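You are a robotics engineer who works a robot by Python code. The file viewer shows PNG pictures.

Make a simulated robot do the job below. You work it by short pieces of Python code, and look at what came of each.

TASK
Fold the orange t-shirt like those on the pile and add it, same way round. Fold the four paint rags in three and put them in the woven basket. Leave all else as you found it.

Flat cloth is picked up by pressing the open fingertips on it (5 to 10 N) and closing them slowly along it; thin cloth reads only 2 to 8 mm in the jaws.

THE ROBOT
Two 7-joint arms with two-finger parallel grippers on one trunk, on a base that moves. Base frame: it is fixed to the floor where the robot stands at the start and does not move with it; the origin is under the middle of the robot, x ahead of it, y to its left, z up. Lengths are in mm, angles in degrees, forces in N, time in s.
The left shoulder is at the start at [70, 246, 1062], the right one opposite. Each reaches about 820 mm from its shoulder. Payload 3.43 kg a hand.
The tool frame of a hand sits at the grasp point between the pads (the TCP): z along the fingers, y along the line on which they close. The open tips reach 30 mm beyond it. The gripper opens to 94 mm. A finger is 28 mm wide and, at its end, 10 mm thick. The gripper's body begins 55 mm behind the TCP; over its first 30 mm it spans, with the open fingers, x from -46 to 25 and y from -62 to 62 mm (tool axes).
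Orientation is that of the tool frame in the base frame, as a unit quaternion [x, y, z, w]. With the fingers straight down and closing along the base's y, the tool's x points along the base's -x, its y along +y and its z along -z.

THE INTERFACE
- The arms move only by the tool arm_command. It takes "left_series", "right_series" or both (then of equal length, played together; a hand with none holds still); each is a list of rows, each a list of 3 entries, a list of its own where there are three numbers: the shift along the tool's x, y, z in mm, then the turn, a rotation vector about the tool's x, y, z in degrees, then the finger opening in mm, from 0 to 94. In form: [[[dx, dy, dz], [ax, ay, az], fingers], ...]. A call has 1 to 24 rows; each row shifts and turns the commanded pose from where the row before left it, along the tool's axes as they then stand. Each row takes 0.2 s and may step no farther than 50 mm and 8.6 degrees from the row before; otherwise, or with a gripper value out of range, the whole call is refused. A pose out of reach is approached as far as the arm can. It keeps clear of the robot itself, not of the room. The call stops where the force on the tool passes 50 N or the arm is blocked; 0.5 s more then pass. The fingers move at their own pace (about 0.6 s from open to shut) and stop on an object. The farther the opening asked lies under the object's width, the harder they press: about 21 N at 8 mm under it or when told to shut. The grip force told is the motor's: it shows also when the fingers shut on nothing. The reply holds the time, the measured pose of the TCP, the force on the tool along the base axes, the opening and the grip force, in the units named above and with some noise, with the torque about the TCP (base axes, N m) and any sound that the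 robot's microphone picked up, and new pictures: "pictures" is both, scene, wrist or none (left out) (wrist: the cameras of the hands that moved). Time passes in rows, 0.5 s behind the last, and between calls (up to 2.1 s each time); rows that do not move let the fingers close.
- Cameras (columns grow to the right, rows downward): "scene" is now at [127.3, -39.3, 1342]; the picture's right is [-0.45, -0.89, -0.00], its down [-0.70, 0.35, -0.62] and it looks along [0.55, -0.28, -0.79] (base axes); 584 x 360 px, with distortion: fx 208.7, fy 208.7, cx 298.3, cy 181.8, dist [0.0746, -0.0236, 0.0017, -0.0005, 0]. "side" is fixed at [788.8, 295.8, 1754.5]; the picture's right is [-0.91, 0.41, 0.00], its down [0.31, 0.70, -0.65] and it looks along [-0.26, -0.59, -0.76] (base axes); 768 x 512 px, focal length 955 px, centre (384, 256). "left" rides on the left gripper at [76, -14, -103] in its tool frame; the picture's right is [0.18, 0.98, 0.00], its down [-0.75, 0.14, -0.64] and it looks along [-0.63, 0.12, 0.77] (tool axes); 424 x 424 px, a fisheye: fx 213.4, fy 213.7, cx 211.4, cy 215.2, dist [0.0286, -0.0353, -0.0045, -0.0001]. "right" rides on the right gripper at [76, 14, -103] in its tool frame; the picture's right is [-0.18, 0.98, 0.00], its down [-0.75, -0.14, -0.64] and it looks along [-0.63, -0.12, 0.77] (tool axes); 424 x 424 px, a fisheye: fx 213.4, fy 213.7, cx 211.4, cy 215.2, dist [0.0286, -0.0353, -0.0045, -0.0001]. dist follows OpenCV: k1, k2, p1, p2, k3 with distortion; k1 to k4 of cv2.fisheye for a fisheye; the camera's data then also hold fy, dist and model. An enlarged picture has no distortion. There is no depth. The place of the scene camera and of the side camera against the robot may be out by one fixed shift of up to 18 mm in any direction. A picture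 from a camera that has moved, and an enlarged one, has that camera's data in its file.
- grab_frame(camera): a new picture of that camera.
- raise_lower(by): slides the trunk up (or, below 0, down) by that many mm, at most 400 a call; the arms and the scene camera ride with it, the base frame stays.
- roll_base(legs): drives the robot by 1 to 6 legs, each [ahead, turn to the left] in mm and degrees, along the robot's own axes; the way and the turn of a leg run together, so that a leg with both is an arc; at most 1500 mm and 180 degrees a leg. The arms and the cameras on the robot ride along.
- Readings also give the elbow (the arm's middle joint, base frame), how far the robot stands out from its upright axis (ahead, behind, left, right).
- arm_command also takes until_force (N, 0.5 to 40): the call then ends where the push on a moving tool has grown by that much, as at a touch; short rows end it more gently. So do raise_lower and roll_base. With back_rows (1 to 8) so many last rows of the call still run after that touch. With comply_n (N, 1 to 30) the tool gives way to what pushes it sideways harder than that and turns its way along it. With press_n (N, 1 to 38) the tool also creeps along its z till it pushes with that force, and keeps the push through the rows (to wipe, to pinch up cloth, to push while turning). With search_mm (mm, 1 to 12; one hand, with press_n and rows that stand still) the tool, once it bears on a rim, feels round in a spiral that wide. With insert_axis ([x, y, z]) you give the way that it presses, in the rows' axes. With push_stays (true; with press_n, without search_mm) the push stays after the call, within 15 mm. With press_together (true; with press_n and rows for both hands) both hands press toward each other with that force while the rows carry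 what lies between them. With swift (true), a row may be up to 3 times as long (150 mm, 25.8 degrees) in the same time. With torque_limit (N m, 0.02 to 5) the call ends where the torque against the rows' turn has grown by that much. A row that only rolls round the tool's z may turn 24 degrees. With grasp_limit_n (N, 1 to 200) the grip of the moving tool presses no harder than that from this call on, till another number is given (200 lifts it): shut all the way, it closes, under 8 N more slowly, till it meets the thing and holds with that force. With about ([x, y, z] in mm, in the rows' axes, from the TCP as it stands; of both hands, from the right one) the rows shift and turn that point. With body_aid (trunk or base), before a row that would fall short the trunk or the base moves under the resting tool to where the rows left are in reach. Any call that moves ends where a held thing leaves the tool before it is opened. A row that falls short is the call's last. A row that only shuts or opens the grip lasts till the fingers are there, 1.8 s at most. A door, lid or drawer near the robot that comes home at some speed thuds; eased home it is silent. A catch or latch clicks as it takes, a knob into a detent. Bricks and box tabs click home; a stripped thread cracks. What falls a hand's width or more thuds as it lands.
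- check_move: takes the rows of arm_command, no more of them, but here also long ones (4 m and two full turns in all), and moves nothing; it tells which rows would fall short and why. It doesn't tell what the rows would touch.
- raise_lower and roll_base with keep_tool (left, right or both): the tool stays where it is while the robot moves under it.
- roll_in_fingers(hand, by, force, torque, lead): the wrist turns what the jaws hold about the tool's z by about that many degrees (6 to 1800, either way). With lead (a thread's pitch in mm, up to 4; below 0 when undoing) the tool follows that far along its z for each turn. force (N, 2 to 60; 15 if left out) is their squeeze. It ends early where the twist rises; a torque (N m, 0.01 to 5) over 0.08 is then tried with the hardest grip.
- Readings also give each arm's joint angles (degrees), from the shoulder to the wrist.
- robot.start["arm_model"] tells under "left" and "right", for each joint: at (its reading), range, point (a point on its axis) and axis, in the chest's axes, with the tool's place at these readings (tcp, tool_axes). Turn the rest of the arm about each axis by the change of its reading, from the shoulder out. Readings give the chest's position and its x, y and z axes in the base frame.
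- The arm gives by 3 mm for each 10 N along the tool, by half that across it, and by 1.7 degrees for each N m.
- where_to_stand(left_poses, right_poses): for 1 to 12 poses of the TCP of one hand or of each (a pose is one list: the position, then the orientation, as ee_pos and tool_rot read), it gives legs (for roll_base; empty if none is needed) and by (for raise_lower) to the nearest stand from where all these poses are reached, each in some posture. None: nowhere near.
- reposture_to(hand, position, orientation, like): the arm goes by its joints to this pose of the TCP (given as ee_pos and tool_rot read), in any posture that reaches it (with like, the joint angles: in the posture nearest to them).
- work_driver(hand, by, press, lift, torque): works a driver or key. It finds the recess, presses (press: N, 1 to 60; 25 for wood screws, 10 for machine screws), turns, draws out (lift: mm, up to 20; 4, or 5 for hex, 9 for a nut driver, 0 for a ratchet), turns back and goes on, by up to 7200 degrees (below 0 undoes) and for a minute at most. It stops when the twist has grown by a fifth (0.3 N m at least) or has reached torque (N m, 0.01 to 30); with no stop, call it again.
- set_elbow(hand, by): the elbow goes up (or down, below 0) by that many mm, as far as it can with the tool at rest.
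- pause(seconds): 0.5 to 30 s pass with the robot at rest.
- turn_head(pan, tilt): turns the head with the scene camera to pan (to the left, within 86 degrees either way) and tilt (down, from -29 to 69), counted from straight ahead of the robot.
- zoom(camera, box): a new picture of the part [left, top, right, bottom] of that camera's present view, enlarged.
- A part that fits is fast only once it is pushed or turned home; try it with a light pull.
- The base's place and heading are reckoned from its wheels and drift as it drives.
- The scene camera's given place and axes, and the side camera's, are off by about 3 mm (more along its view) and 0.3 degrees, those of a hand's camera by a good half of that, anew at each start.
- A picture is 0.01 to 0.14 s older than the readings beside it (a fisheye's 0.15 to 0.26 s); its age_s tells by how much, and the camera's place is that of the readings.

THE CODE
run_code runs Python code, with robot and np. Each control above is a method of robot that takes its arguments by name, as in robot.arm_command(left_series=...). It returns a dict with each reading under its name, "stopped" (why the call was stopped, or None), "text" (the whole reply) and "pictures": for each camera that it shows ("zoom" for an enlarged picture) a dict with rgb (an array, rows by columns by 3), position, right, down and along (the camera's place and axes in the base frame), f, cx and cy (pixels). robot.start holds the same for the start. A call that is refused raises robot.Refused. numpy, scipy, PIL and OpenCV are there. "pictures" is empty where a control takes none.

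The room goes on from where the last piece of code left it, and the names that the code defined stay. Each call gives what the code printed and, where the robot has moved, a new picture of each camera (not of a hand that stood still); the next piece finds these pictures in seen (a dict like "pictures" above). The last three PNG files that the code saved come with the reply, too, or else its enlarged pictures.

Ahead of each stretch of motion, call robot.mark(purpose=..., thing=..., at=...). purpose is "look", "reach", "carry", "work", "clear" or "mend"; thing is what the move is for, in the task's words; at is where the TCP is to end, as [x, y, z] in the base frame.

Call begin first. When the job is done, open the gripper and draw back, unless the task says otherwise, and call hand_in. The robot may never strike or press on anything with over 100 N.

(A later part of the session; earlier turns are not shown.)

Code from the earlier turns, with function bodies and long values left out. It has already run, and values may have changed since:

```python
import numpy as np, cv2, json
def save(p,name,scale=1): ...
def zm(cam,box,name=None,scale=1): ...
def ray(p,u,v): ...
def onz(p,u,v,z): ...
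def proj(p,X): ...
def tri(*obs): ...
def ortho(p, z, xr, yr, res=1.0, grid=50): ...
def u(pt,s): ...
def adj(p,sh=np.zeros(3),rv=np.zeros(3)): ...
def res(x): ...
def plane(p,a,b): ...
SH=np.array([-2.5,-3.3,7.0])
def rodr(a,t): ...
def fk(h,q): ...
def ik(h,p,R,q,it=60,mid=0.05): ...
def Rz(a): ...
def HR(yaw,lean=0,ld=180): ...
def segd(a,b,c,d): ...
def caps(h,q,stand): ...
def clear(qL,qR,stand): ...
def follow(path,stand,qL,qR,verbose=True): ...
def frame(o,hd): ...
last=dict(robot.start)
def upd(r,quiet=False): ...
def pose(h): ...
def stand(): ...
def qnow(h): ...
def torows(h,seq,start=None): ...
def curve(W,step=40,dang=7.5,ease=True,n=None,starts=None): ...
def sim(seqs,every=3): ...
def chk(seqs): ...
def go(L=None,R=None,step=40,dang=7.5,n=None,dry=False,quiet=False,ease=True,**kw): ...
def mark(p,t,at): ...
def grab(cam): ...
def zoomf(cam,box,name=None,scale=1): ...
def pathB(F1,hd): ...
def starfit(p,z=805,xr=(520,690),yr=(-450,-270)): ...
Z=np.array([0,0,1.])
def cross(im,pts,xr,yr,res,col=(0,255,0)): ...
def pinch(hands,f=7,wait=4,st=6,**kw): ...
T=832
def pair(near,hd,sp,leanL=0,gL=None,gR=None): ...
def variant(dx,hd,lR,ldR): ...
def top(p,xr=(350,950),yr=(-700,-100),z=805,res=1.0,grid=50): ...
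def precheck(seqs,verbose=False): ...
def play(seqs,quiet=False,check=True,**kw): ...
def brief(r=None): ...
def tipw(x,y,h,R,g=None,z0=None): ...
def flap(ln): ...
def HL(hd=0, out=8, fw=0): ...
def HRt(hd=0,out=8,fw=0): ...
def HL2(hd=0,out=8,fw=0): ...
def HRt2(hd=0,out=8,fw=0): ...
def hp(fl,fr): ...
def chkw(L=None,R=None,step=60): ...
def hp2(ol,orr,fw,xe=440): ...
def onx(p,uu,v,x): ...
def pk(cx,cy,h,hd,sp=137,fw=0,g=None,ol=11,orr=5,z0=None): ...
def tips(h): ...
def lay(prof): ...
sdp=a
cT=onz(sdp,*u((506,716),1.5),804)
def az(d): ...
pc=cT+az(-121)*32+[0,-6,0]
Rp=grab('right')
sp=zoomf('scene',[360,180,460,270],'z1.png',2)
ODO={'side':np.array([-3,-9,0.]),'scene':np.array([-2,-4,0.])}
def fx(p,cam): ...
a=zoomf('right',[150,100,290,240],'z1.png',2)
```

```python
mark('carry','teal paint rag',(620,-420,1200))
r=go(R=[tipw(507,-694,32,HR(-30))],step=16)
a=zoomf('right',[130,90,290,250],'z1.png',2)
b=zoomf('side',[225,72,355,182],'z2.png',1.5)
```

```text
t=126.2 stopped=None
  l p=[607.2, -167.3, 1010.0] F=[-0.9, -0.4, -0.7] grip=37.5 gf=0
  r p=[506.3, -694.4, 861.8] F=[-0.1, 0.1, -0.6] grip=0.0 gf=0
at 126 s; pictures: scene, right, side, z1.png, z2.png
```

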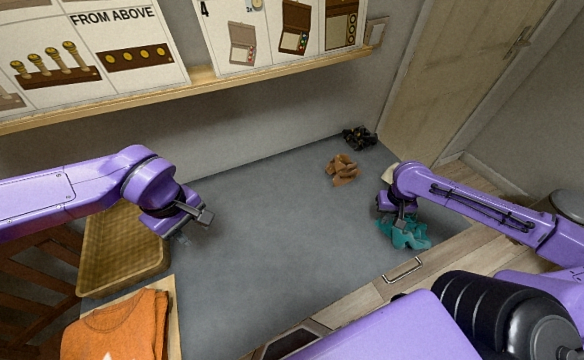

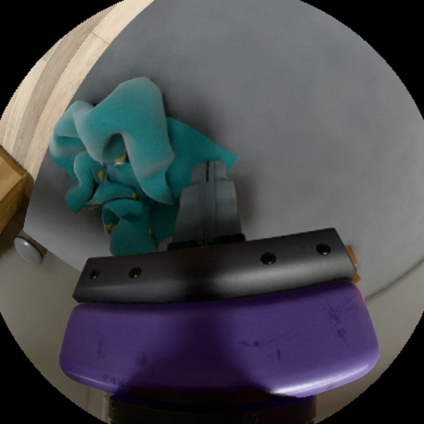

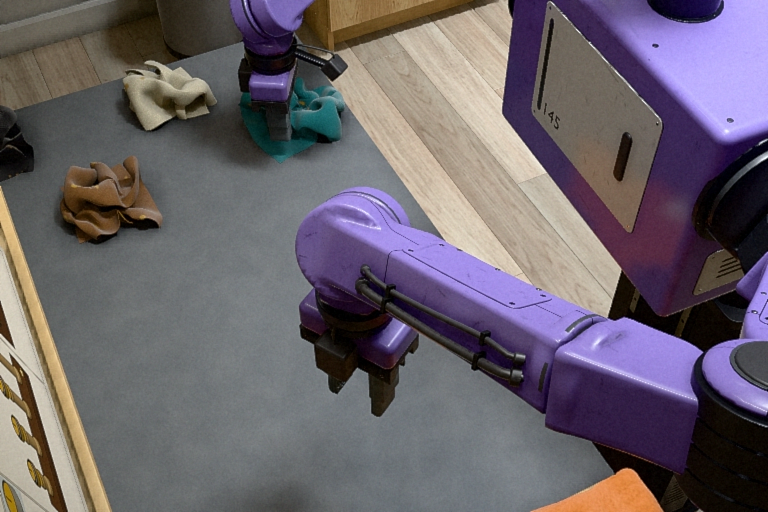

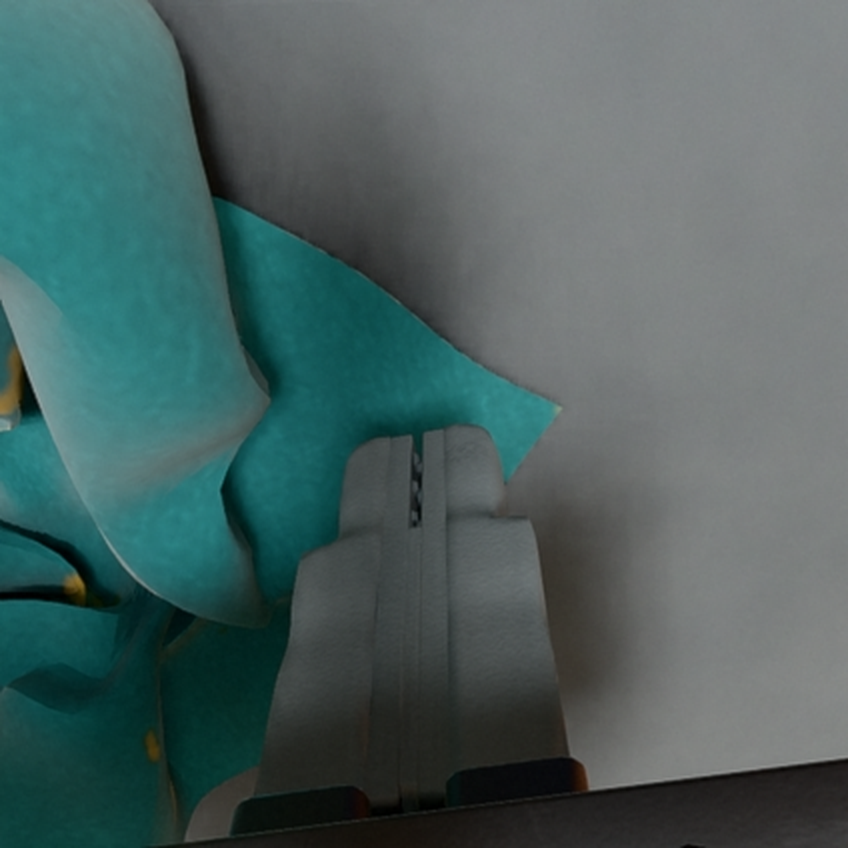

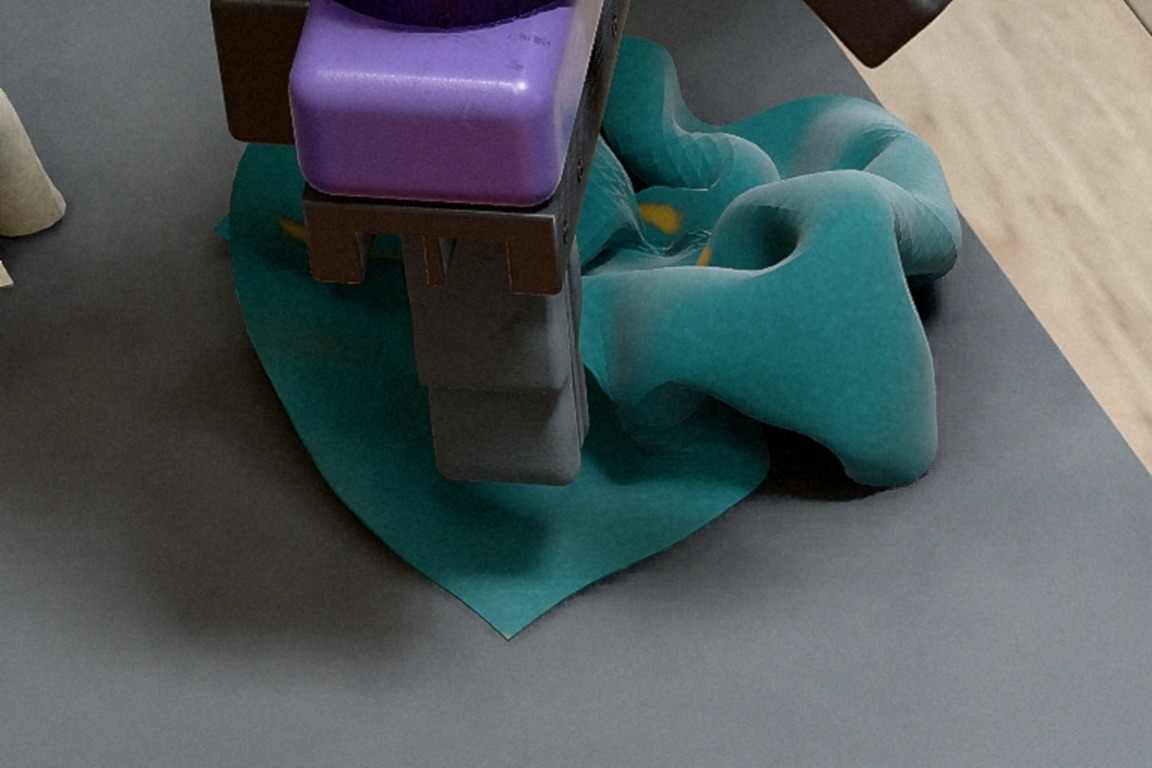

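```python
cT=np.array([519,-674,0.]); e=az(-79); nrm=az(-169)
pc=cT+e*41+nrm*15; print(pc)
mark('mend','teal paint rag',pc+Z*T)
r=go(R=[tipw(pc[0]+2,pc[1]+4,34,HR(2),54),tipw(pc[0],pc[1],7,HR(11),60)],step=20,quiet=True,pictures='none')
a0=zoomf('right',[130,90,290,250],'z0.png',2)
r=pinch(['right'],f=9,wait=3)
a=zoomf('right',[130,90,290,250],'z1.png',2)
b=zoomf('side',[225,72,355,182],'z2.png',1.5)
```

```text
[ 512.09876106 -717.10884945    0.        ]
t=137.7 stopped=None
  l p=[606.5, -166.4, 1010.1] F=[-0.9, 0.2, -0.5] grip=37.5 gf=0
  r p=[512.7, -717.1, 830.7] F=[0.3, 0.0, 9.7] grip=6.5 gf=10
at 138 s; pictures: scene, right, side, z0.png, z1.png, z2.png
```

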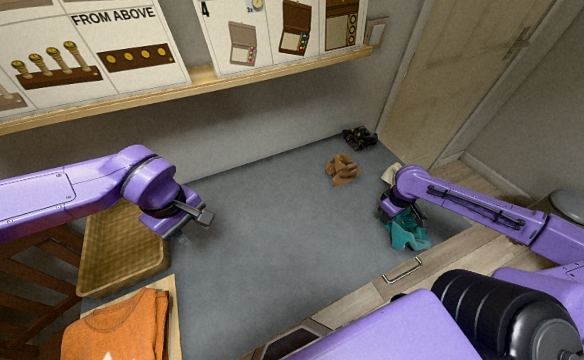

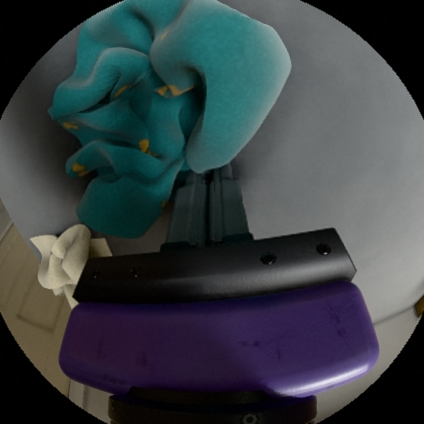

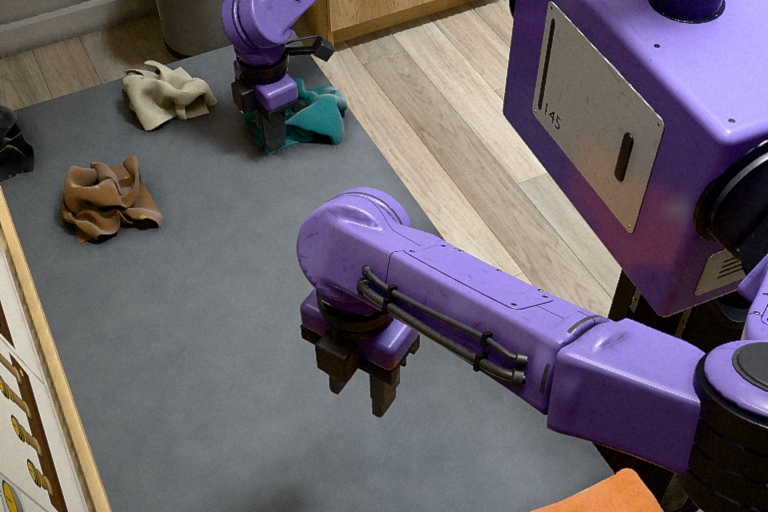

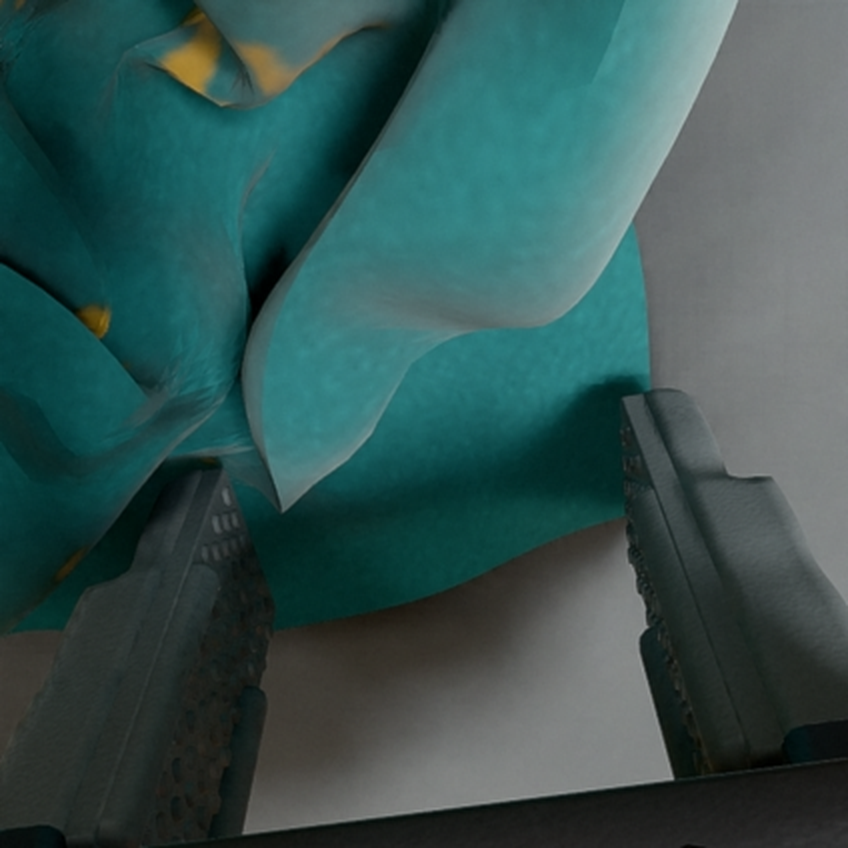

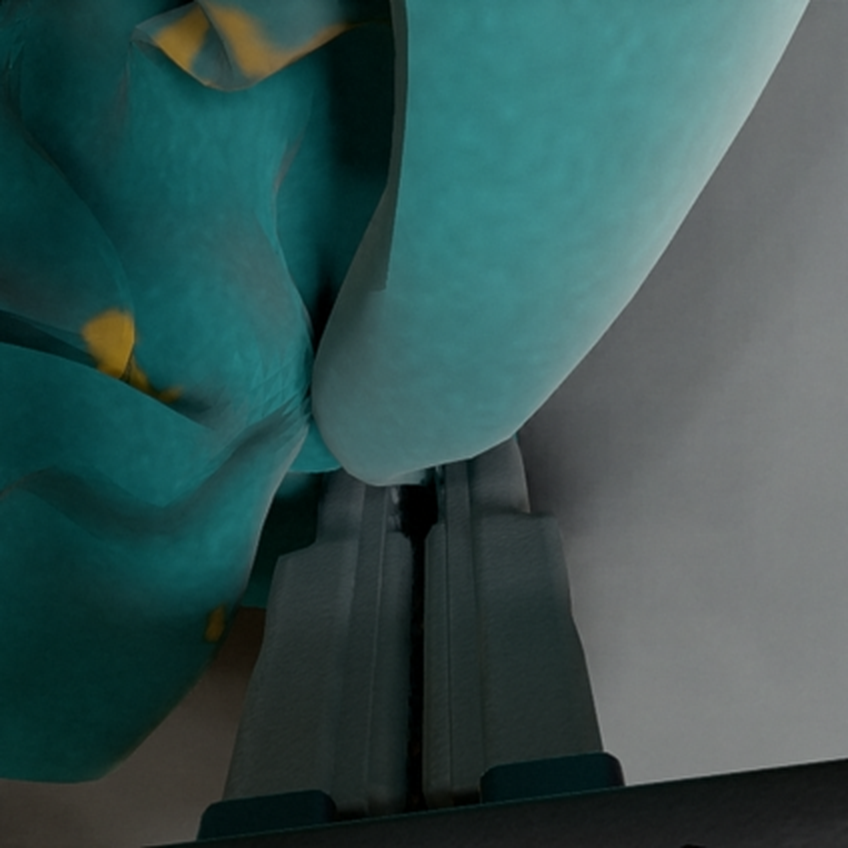

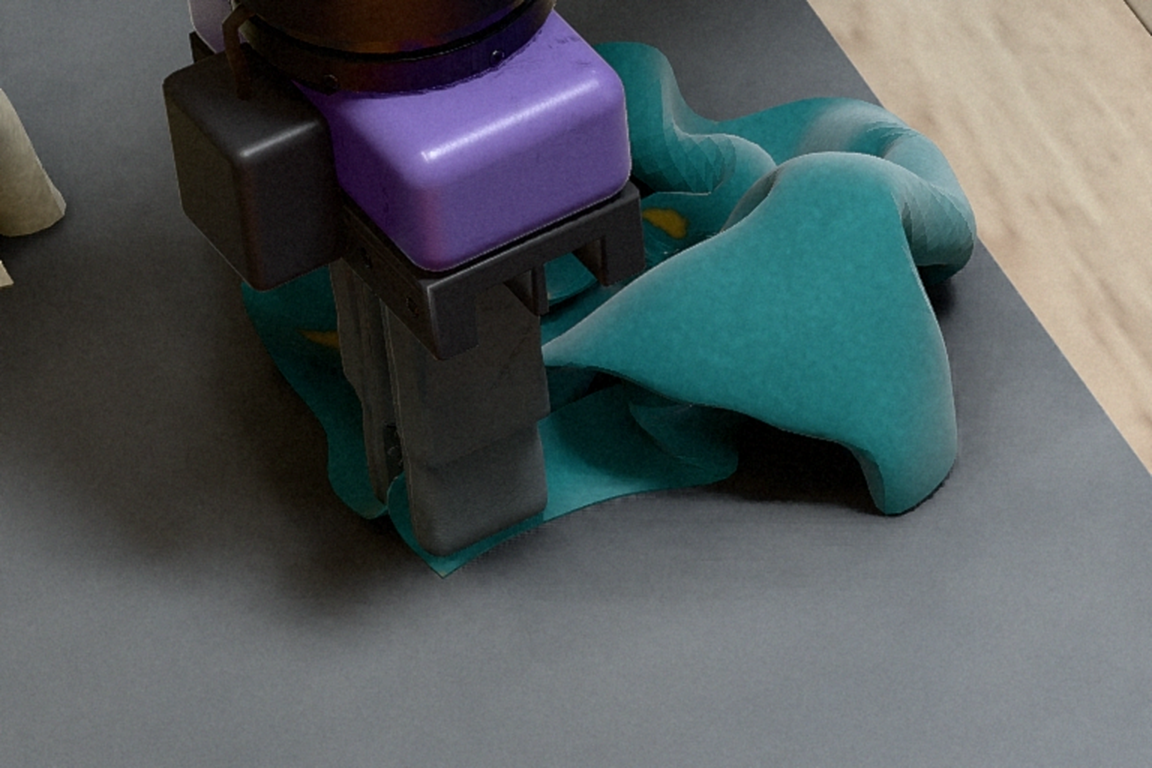

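```python
mark('carry','teal paint rag',(620,-430,1212))
r=go(R=[tipw(520,-712,70,HR(11)),tipw(555,-650,230,HR(11)),tipw(620,-450,380,HR(11))],step=36)
a=zoomf('scene',[230,80,430,290],'z1.png',2)
b=zoomf('side',[120,0,480,340],'z2.png',1.5)
```

```text
t=141.5 stopped=None
  l p=[607.3, -167.2, 1009.8] F=[-0.1, 0.4, -0.3] grip=37.5 gf=0
  r p=[619.9, -449.8, 1207.5] F=[0.2, -0.9, -1.2] grip=2.8 gf=4
at 142 s; pictures: scene, right, side, z1.png, z2.png
```

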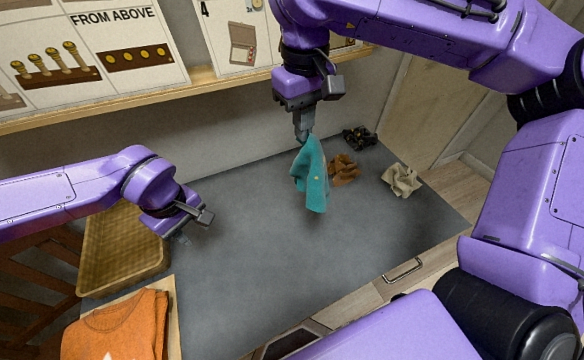

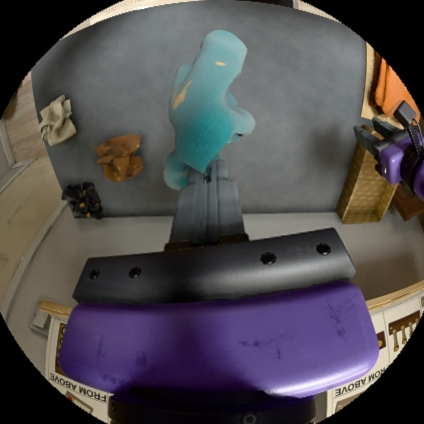

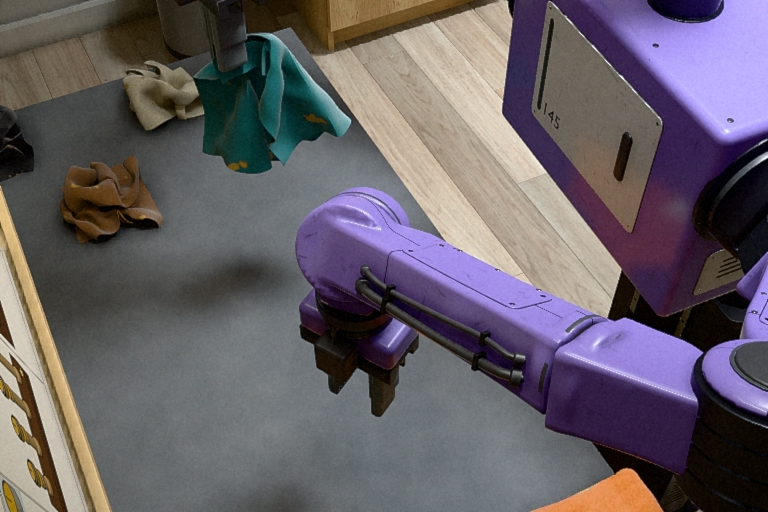

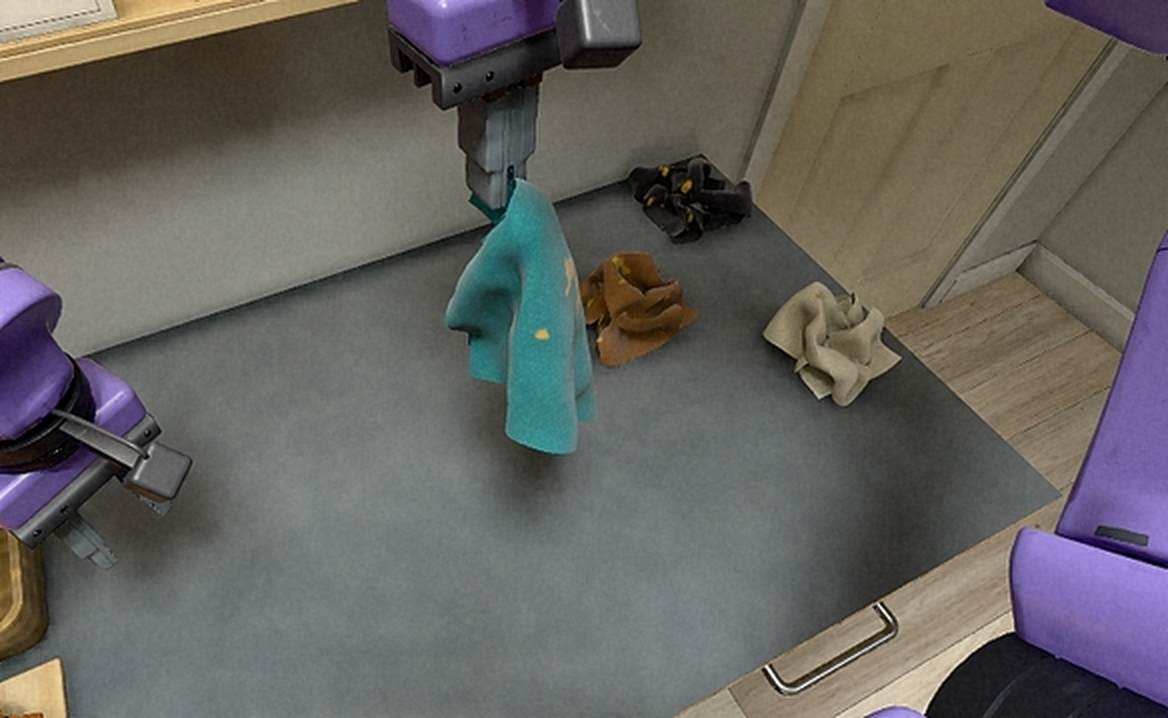

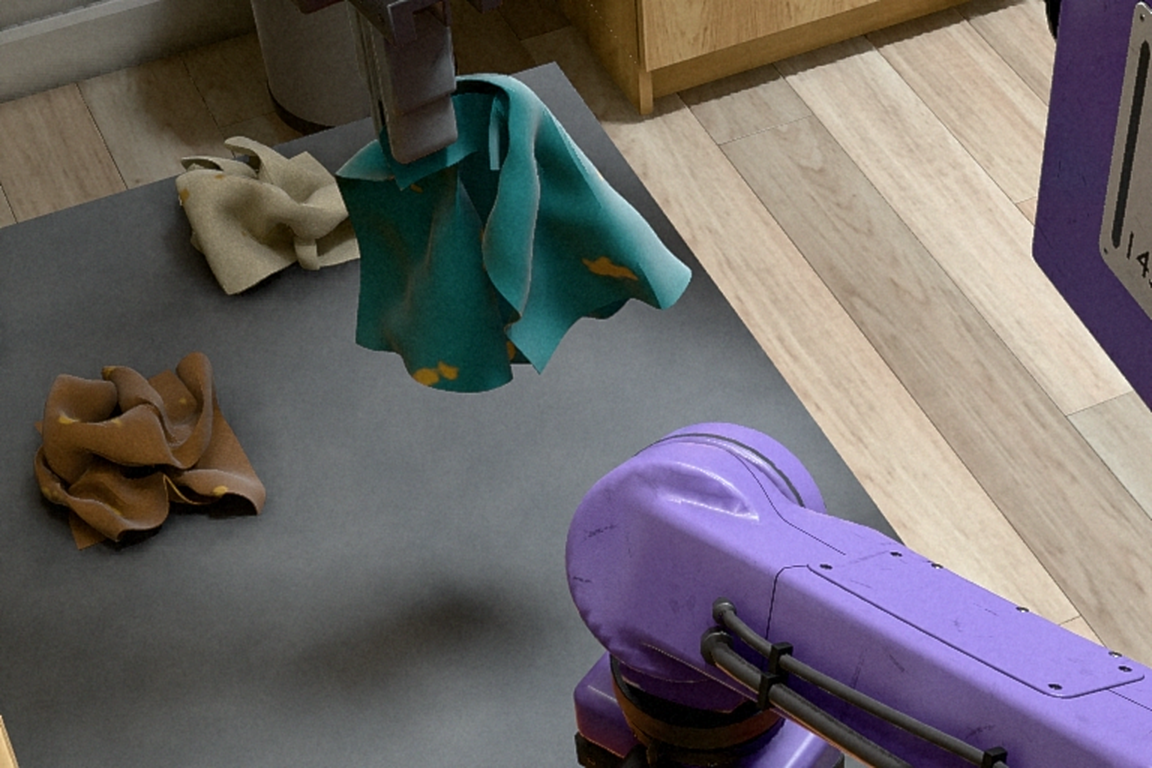

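```python
a=zoomf('scene',[270,110,350,220],'z1.png',2.5)
b=zoomf('side',[180,15,370,185],'z2.png',1.8)
c=zoomf('right',[140,20,290,210],'z3.png',2.2)
```

```text
at 143 s; pictures: z1.png, z2.png, z3.png
```

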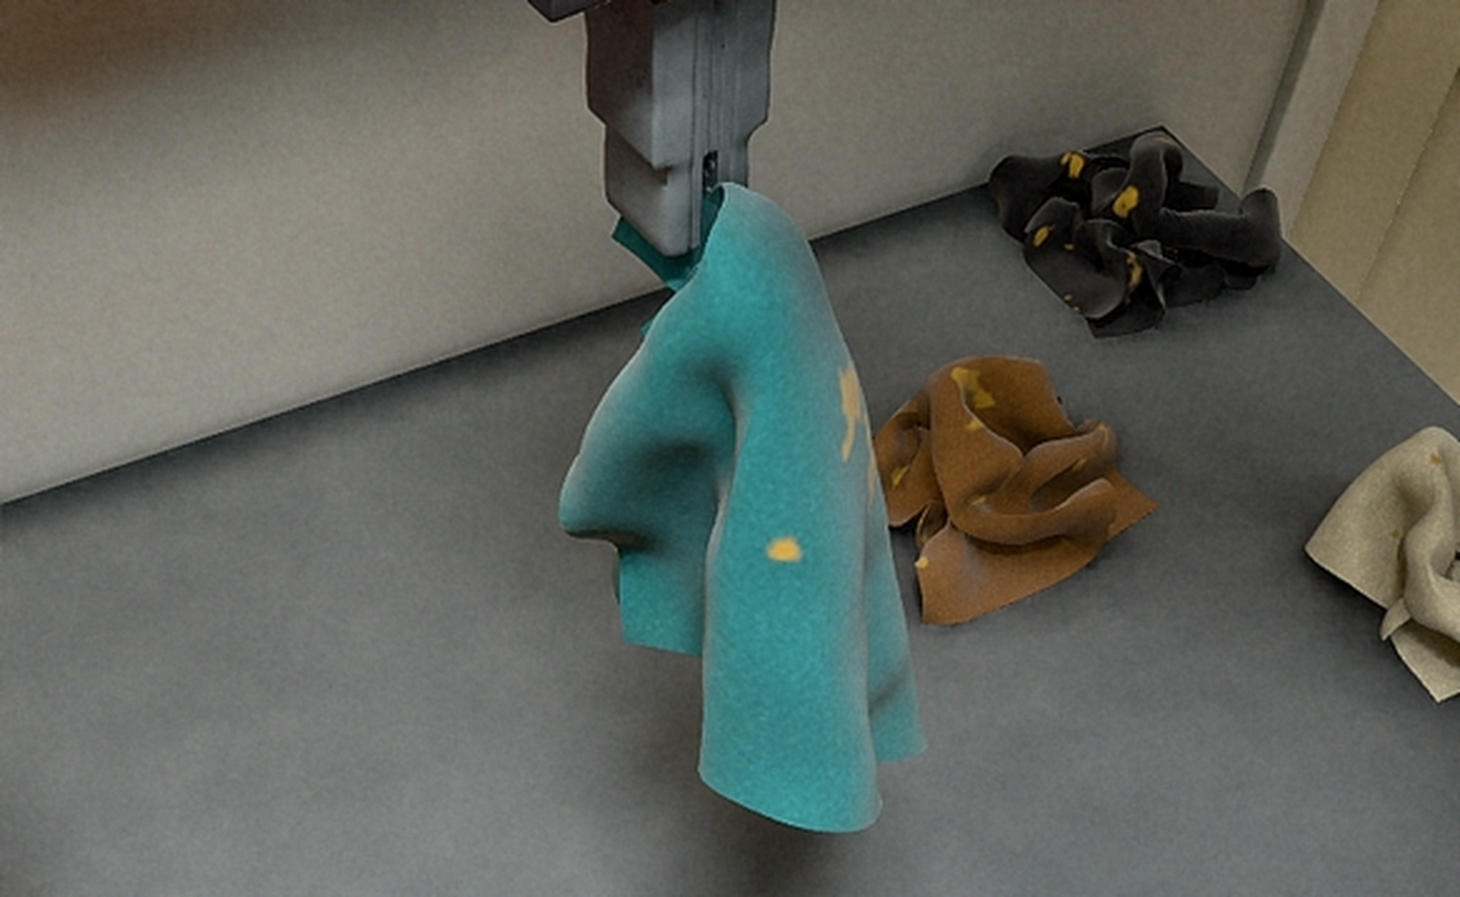

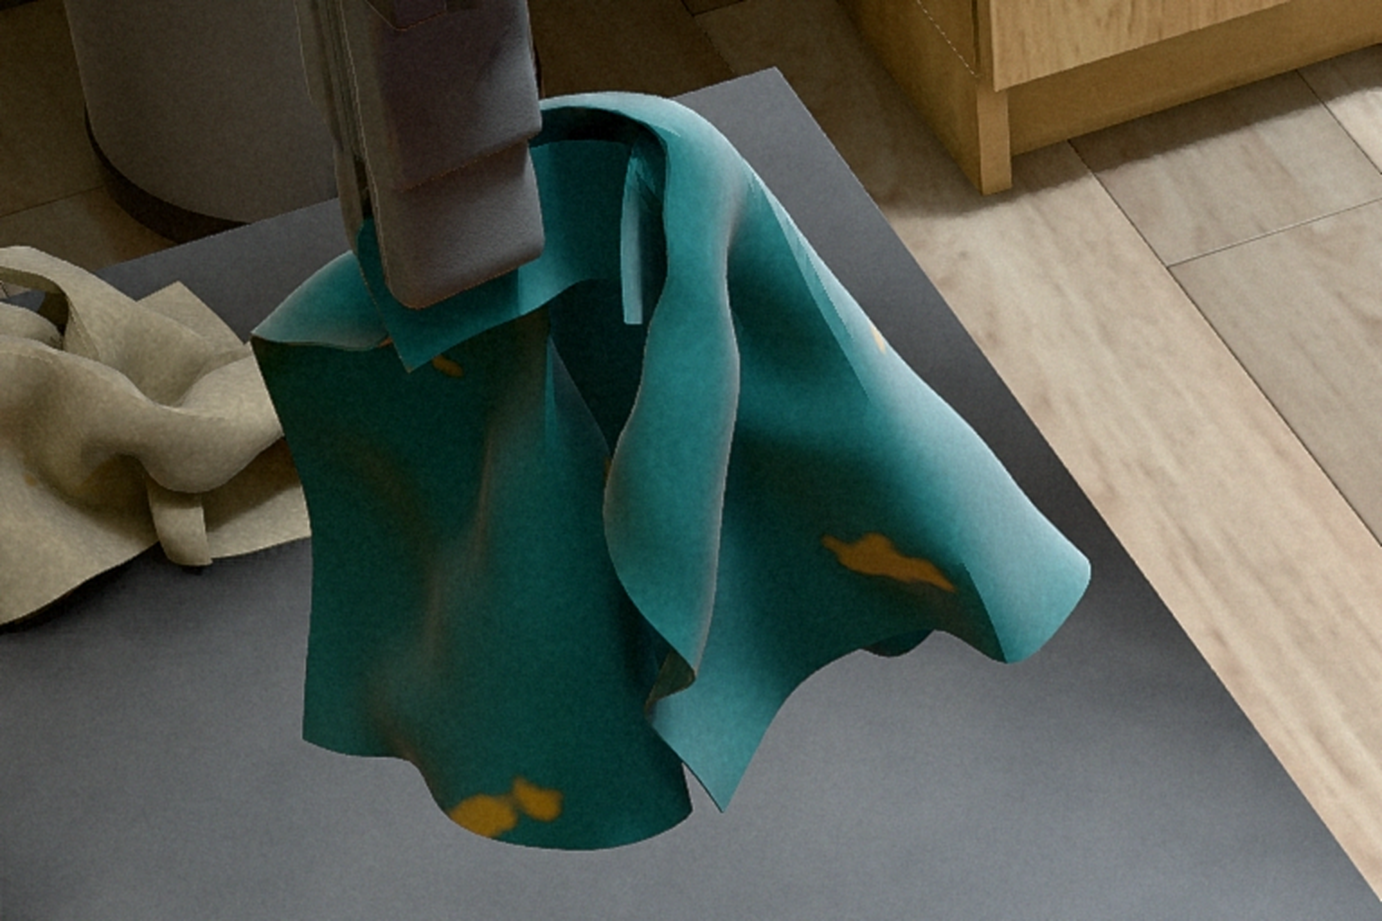

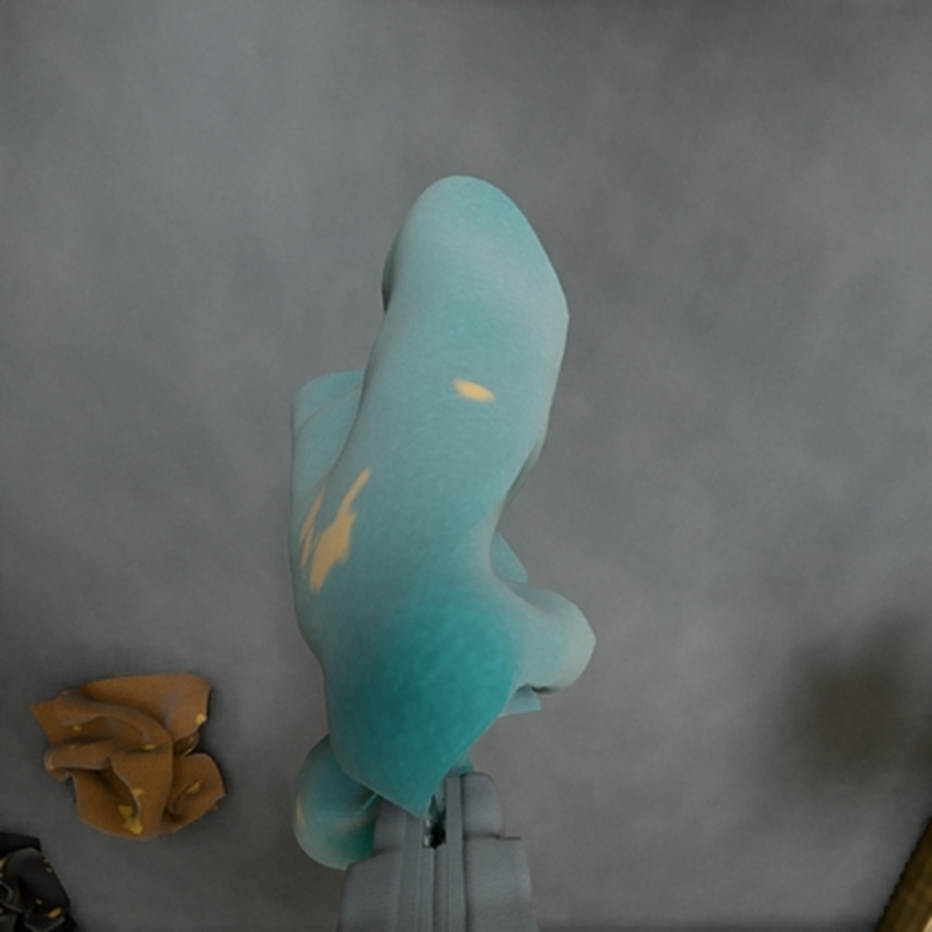

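```python
print('B',tri((a,*u((625,642),2.5)),(b,*u((722,812),1.8))),tri((a,*u((625,642),2.5)),(b,*u((722,812),1.8)),(c,*u((541,710),2.2))))
print('B edge up',tri((a,*u((618,548),2.5)),(b,*u((650,718),1.8))))
print('bulge',tri((a,*u((562,520),2.5)),(b,*u((697,672),1.8)),(c,*u((596,645),2.2))))
print('near tube',tri((a,*u((835,832),2.5)),(b,*u((1090,575),1.8)),(c,*u((460,177),2.2))))
print('tube corner',tri((a,*u((700,770),2.5)),(b,*u((1010,662),1.8)),(c,*u((568,318),2.2))))
print('tip O',tri((a,*u((612,236),2.5)),(b,*u((408,372),1.8))),tips('right'))
print('far',tri((a,*u((927,748),2.5)),(c,*u((292,400),2.2))))
for z in(950,1000,1050): print(z,onz(b,*u((303,740),1.8),z),onz(b,*u((692,810),1.8),z))
```

```text
B (array([ 586.3, -424.5, 1052.3]), [0.6, 0.6]) (array([ 600.5, -418. , 1063.8]), [19.4, 11.5, 28.8])
B edge up (array([ 598.1, -427. , 1080.4]), [0.1, 0.1])
bulge (array([ 594.3, -407.8, 1107.1]), [1.6, 1.2, 2.3])
near tube (array([ 499.5, -447.7, 1063.6]), [0.5, 0.5, 0.7])
tube corner (array([ 526. , -420. , 1073.4]), [0.9, 1.0, 0.9])
tip O (array([ 630.7, -439.6, 1165.8]), [0.1, 0.1]) [ 619.71500144 -449.7575482  1177.50060045]
far (array([ 542.2, -506. , 1007.6]), [1.5, 1.5])
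950 [ 636.7802944  -588.03964098  950.        ] [ 564.0966438  -530.81652716  950.        ]
1000 [ 645.80800269 -534.34034086 1000.        ] [ 577.60270395 -480.64298883 1000.        ]
1050 [ 654.83571099 -480.64104074 1050.        ] [ 591.1087641  -430.46945049 1050.        ]
at 143 s; pictures: none, as the robot has not moved
```

```python
mark('work','teal paint rag',(620,-440,1180))
r=go(R=[tipw(620,-430,372,HR(55,35,-125)),tipw(620,-410,365,HR(90,78,-90))],step=40,dang=8.3)
a=zoomf('scene',[220,90,380,290],'z1.png',2)
b=zoomf('side',[120,0,480,340],'z2.png',1.5)
```

```text
t=146.7 stopped=None
  l p=[607.3, -167.4, 1009.8] F=[-0.2, 0.0, -0.5] grip=37.5 gf=0
  r p=[619.5, -440.1, 1173.3] F=[-2.7, -0.1, 0.0] grip=3.1 gf=3
at 147 s; pictures: scene, right, side, z1.png, z2.png
```

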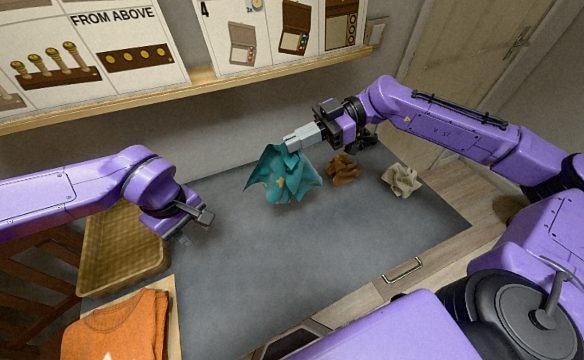

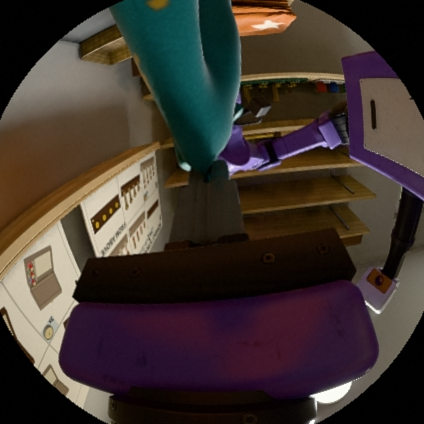

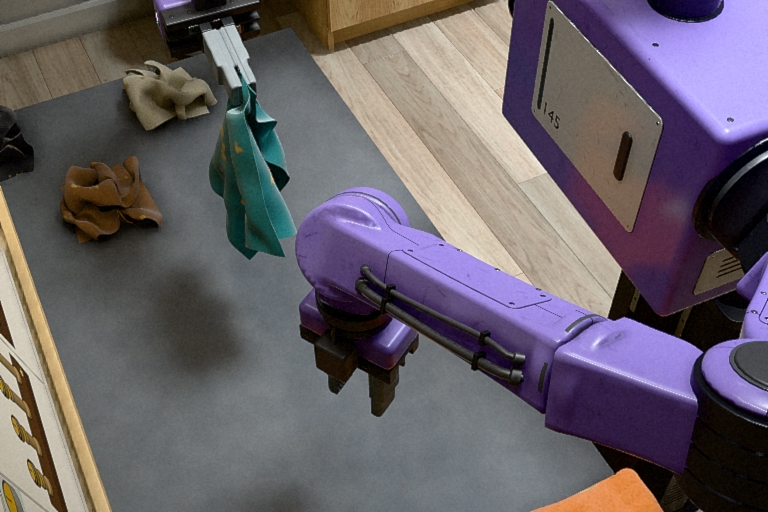

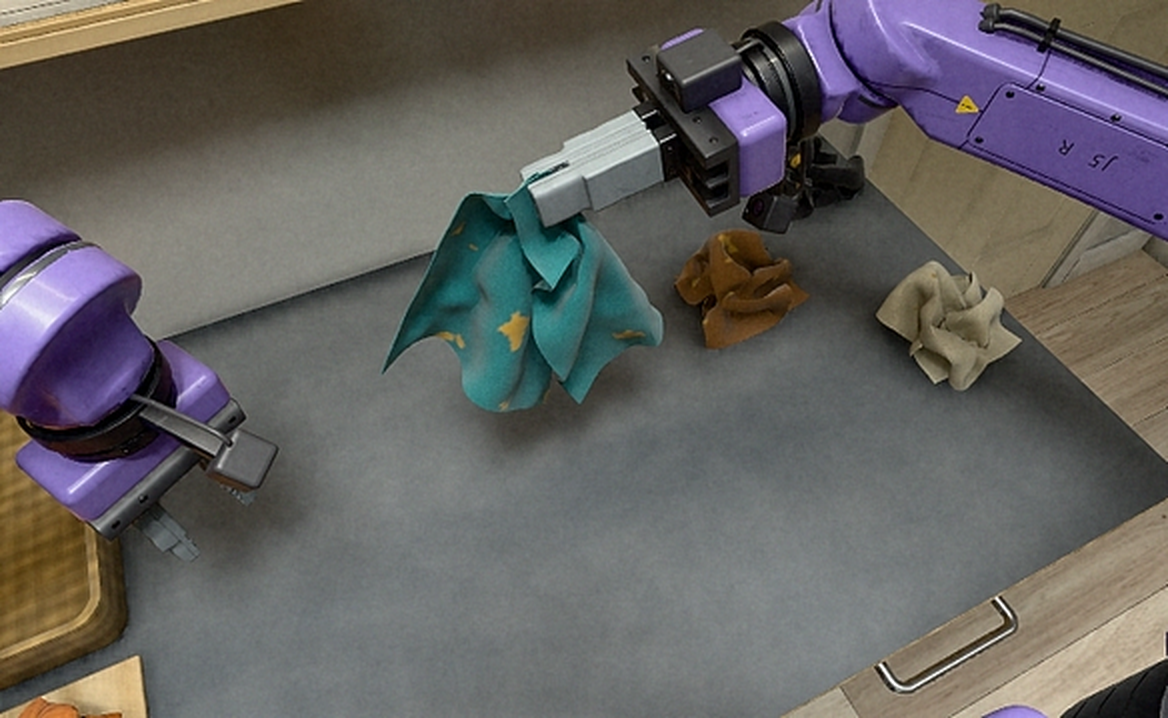

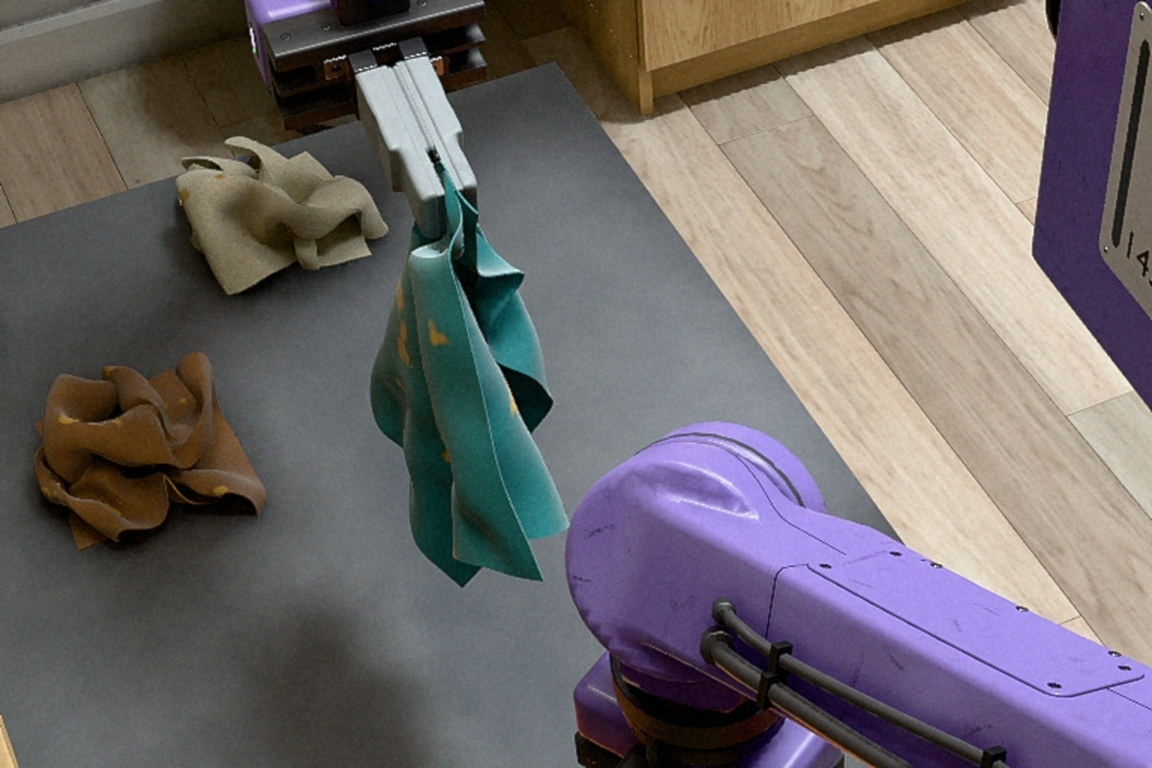

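```python
print('A',tri((a,*u((383,374),2)),(b,*u((542,580),1.5))))
print('top bend',tri((a,*u((466,194),2)),(b,*u((412,252),1.5))))
print('B',tri((a,*u((580,403),2)),(b,*u((531,433),1.5))))
print('O',tri((a,*u((552,289),2)),(b,*u((524,274),1.5))))
print('C',tri((a,*u((556,376),2)),(b,*u((462,587),1.5))))
print('A2',tri((a,*u((440,335),2)),(b,*u((453,557),1.5))))
a=zoomf('scene',[240,125,330,210],'z1.png',2.5)
b=zoomf('side',[190,60,320,265],'z2.png',1.8)
```

```text
A (array([ 625.1, -305.3, 1048.4]), [1.4, 1.4])
top bend (array([ 639. , -383.8, 1172. ]), [6.1, 6.1])
B (array([ 585.3, -431. , 1000.9]), [5.2, 5.2])
O (array([ 588.4, -412.3, 1123.8]), [0.8, 0.8])
C (array([ 643.5, -426.3,  933.7]), [11.3, 11.3])
A2 (array([ 653.8, -349.5, 1031.8]), [0.1, 0.1])
at 148 s; pictures: z1.png, z2.png
```

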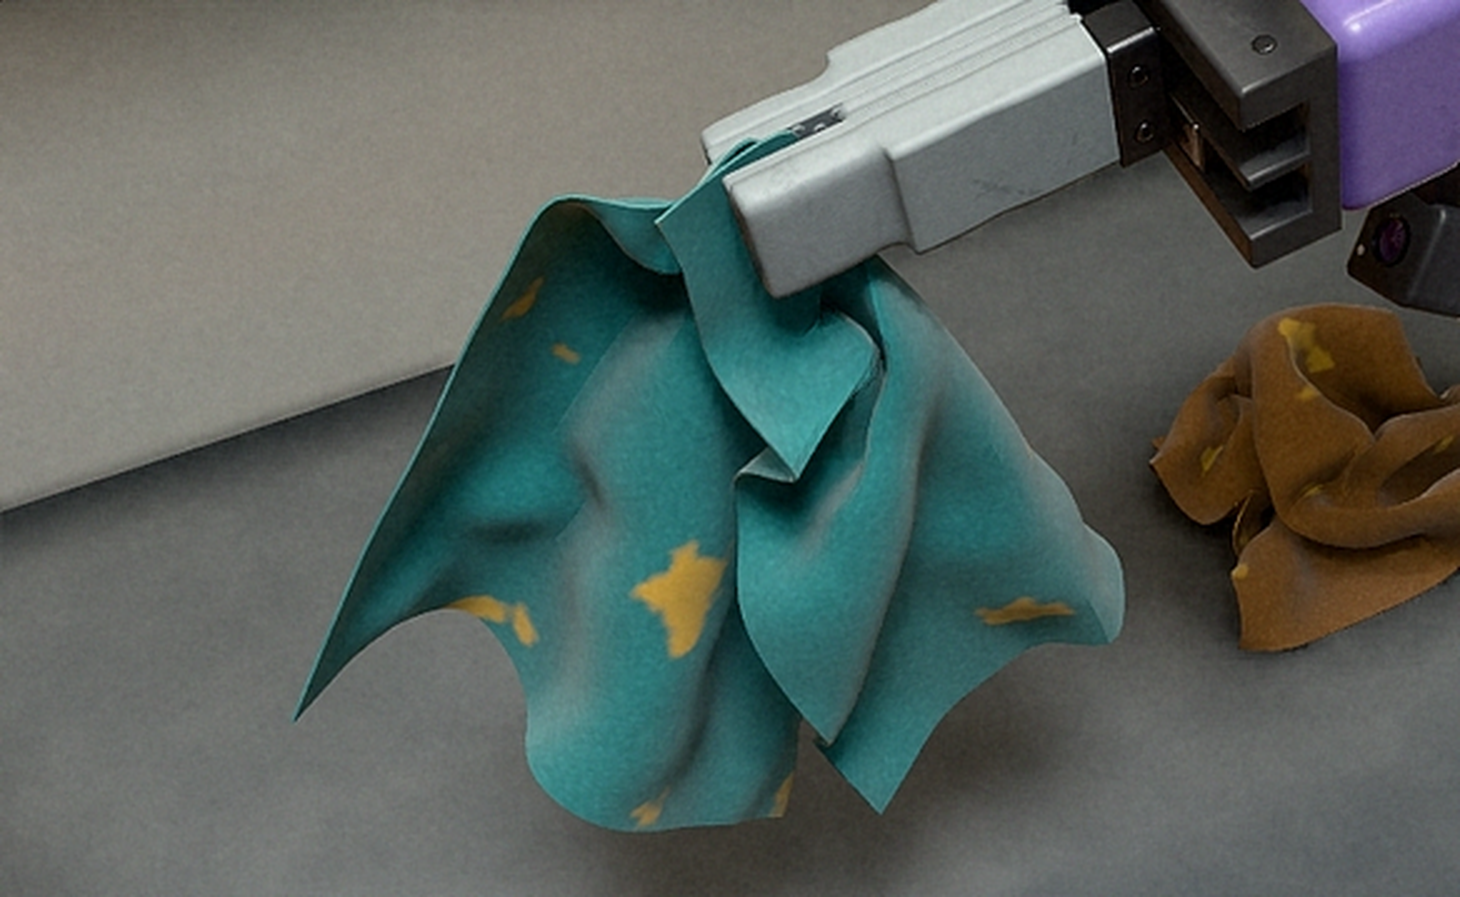

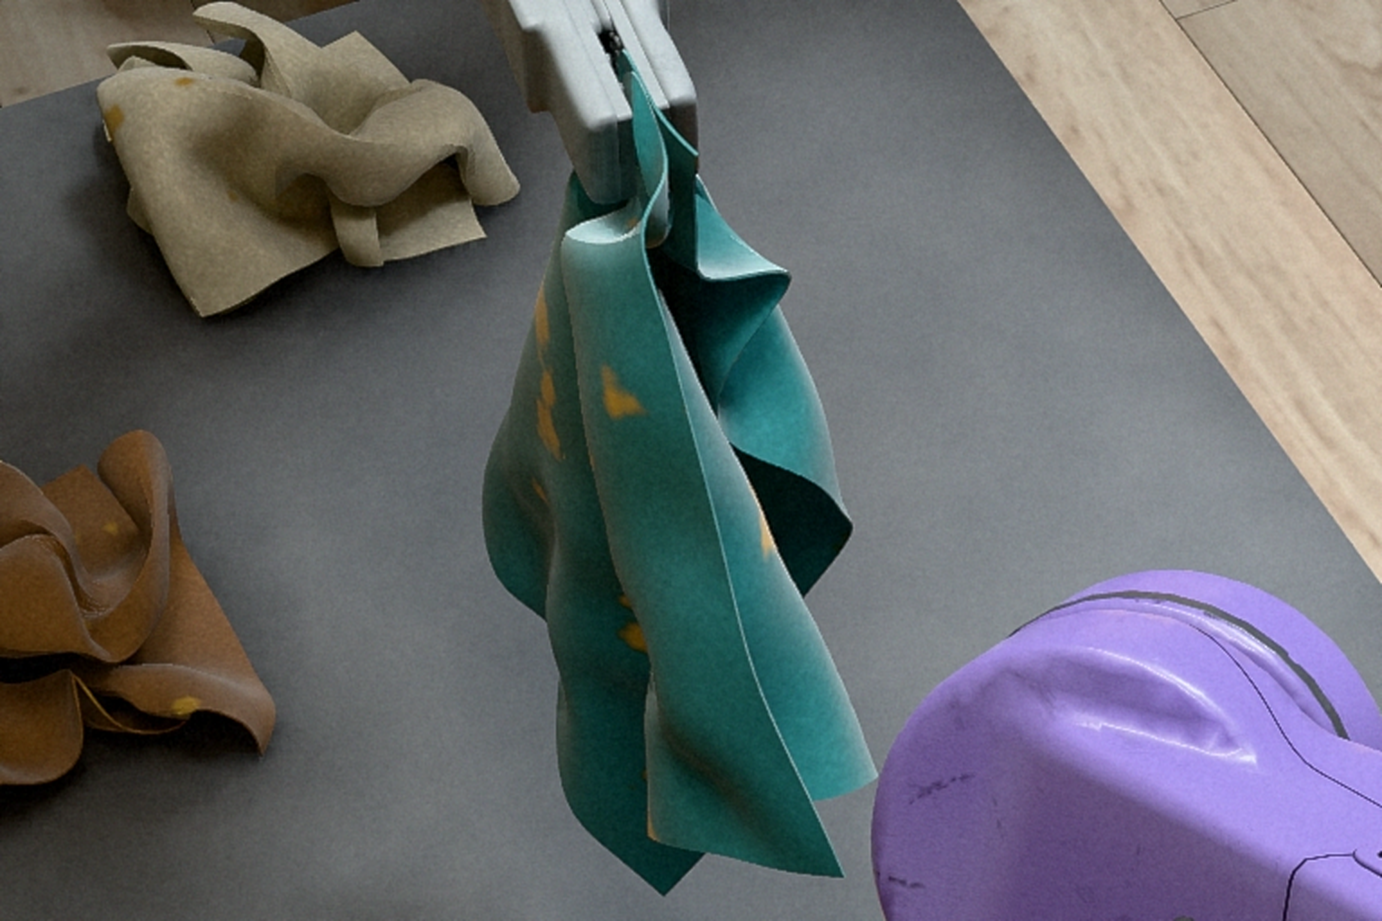

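```python
def HD(zdir,xhint):
    z=np.array(zdir,float); z/=np.linalg.norm(z); x=np.array(xhint,float); x-=z*(x@z); x/=np.linalg.norm(x); return np.stack([x,np.cross(z,x),z],1)
def tip3(p,R,g=None): return (np.array(p,float)-R[:,2]*30,R,g)
RA=HD((0.33,-0.92,-0.2),Z); G=np.array([630,-317,1053.])
mark('reach','teal paint rag',G-RA[:,2]*21)
r=go(L=[tip3(G-RA[:,2]*48,RA,44)],step=40,dang=8.3)
print(clear(qnow('left'),qnow('right'),stand()),last['left_joint angles'],last['left_elbow'])
Lp=grab('left'); sp=zoomf('scene',[215,115,335,225],'z1.png',2); 
b=zoomf('left',[130,60,300,230],'z2.png',2)
```

```text
t=152.0 stopped=None
  l p=[604.2, -245.3, 1068.6] F=[-0.3, 2.6, -3.0] grip=43.4 gf=0
  r p=[619.4, -439.9, 1173.3] F=[-2.7, -0.3, 0.7] grip=3.1 gf=3
{'arms': 152, 'shelf': 161, 'wall': 271, 'table': 252, 'body': 159} [94.6, 66.8, 71.8, 135.5, 115.2, 0.8, -34.4] [403.0, 228.0, 1176.0]
at 152 s; pictures: scene, left, side, z1.png, z2.png
```

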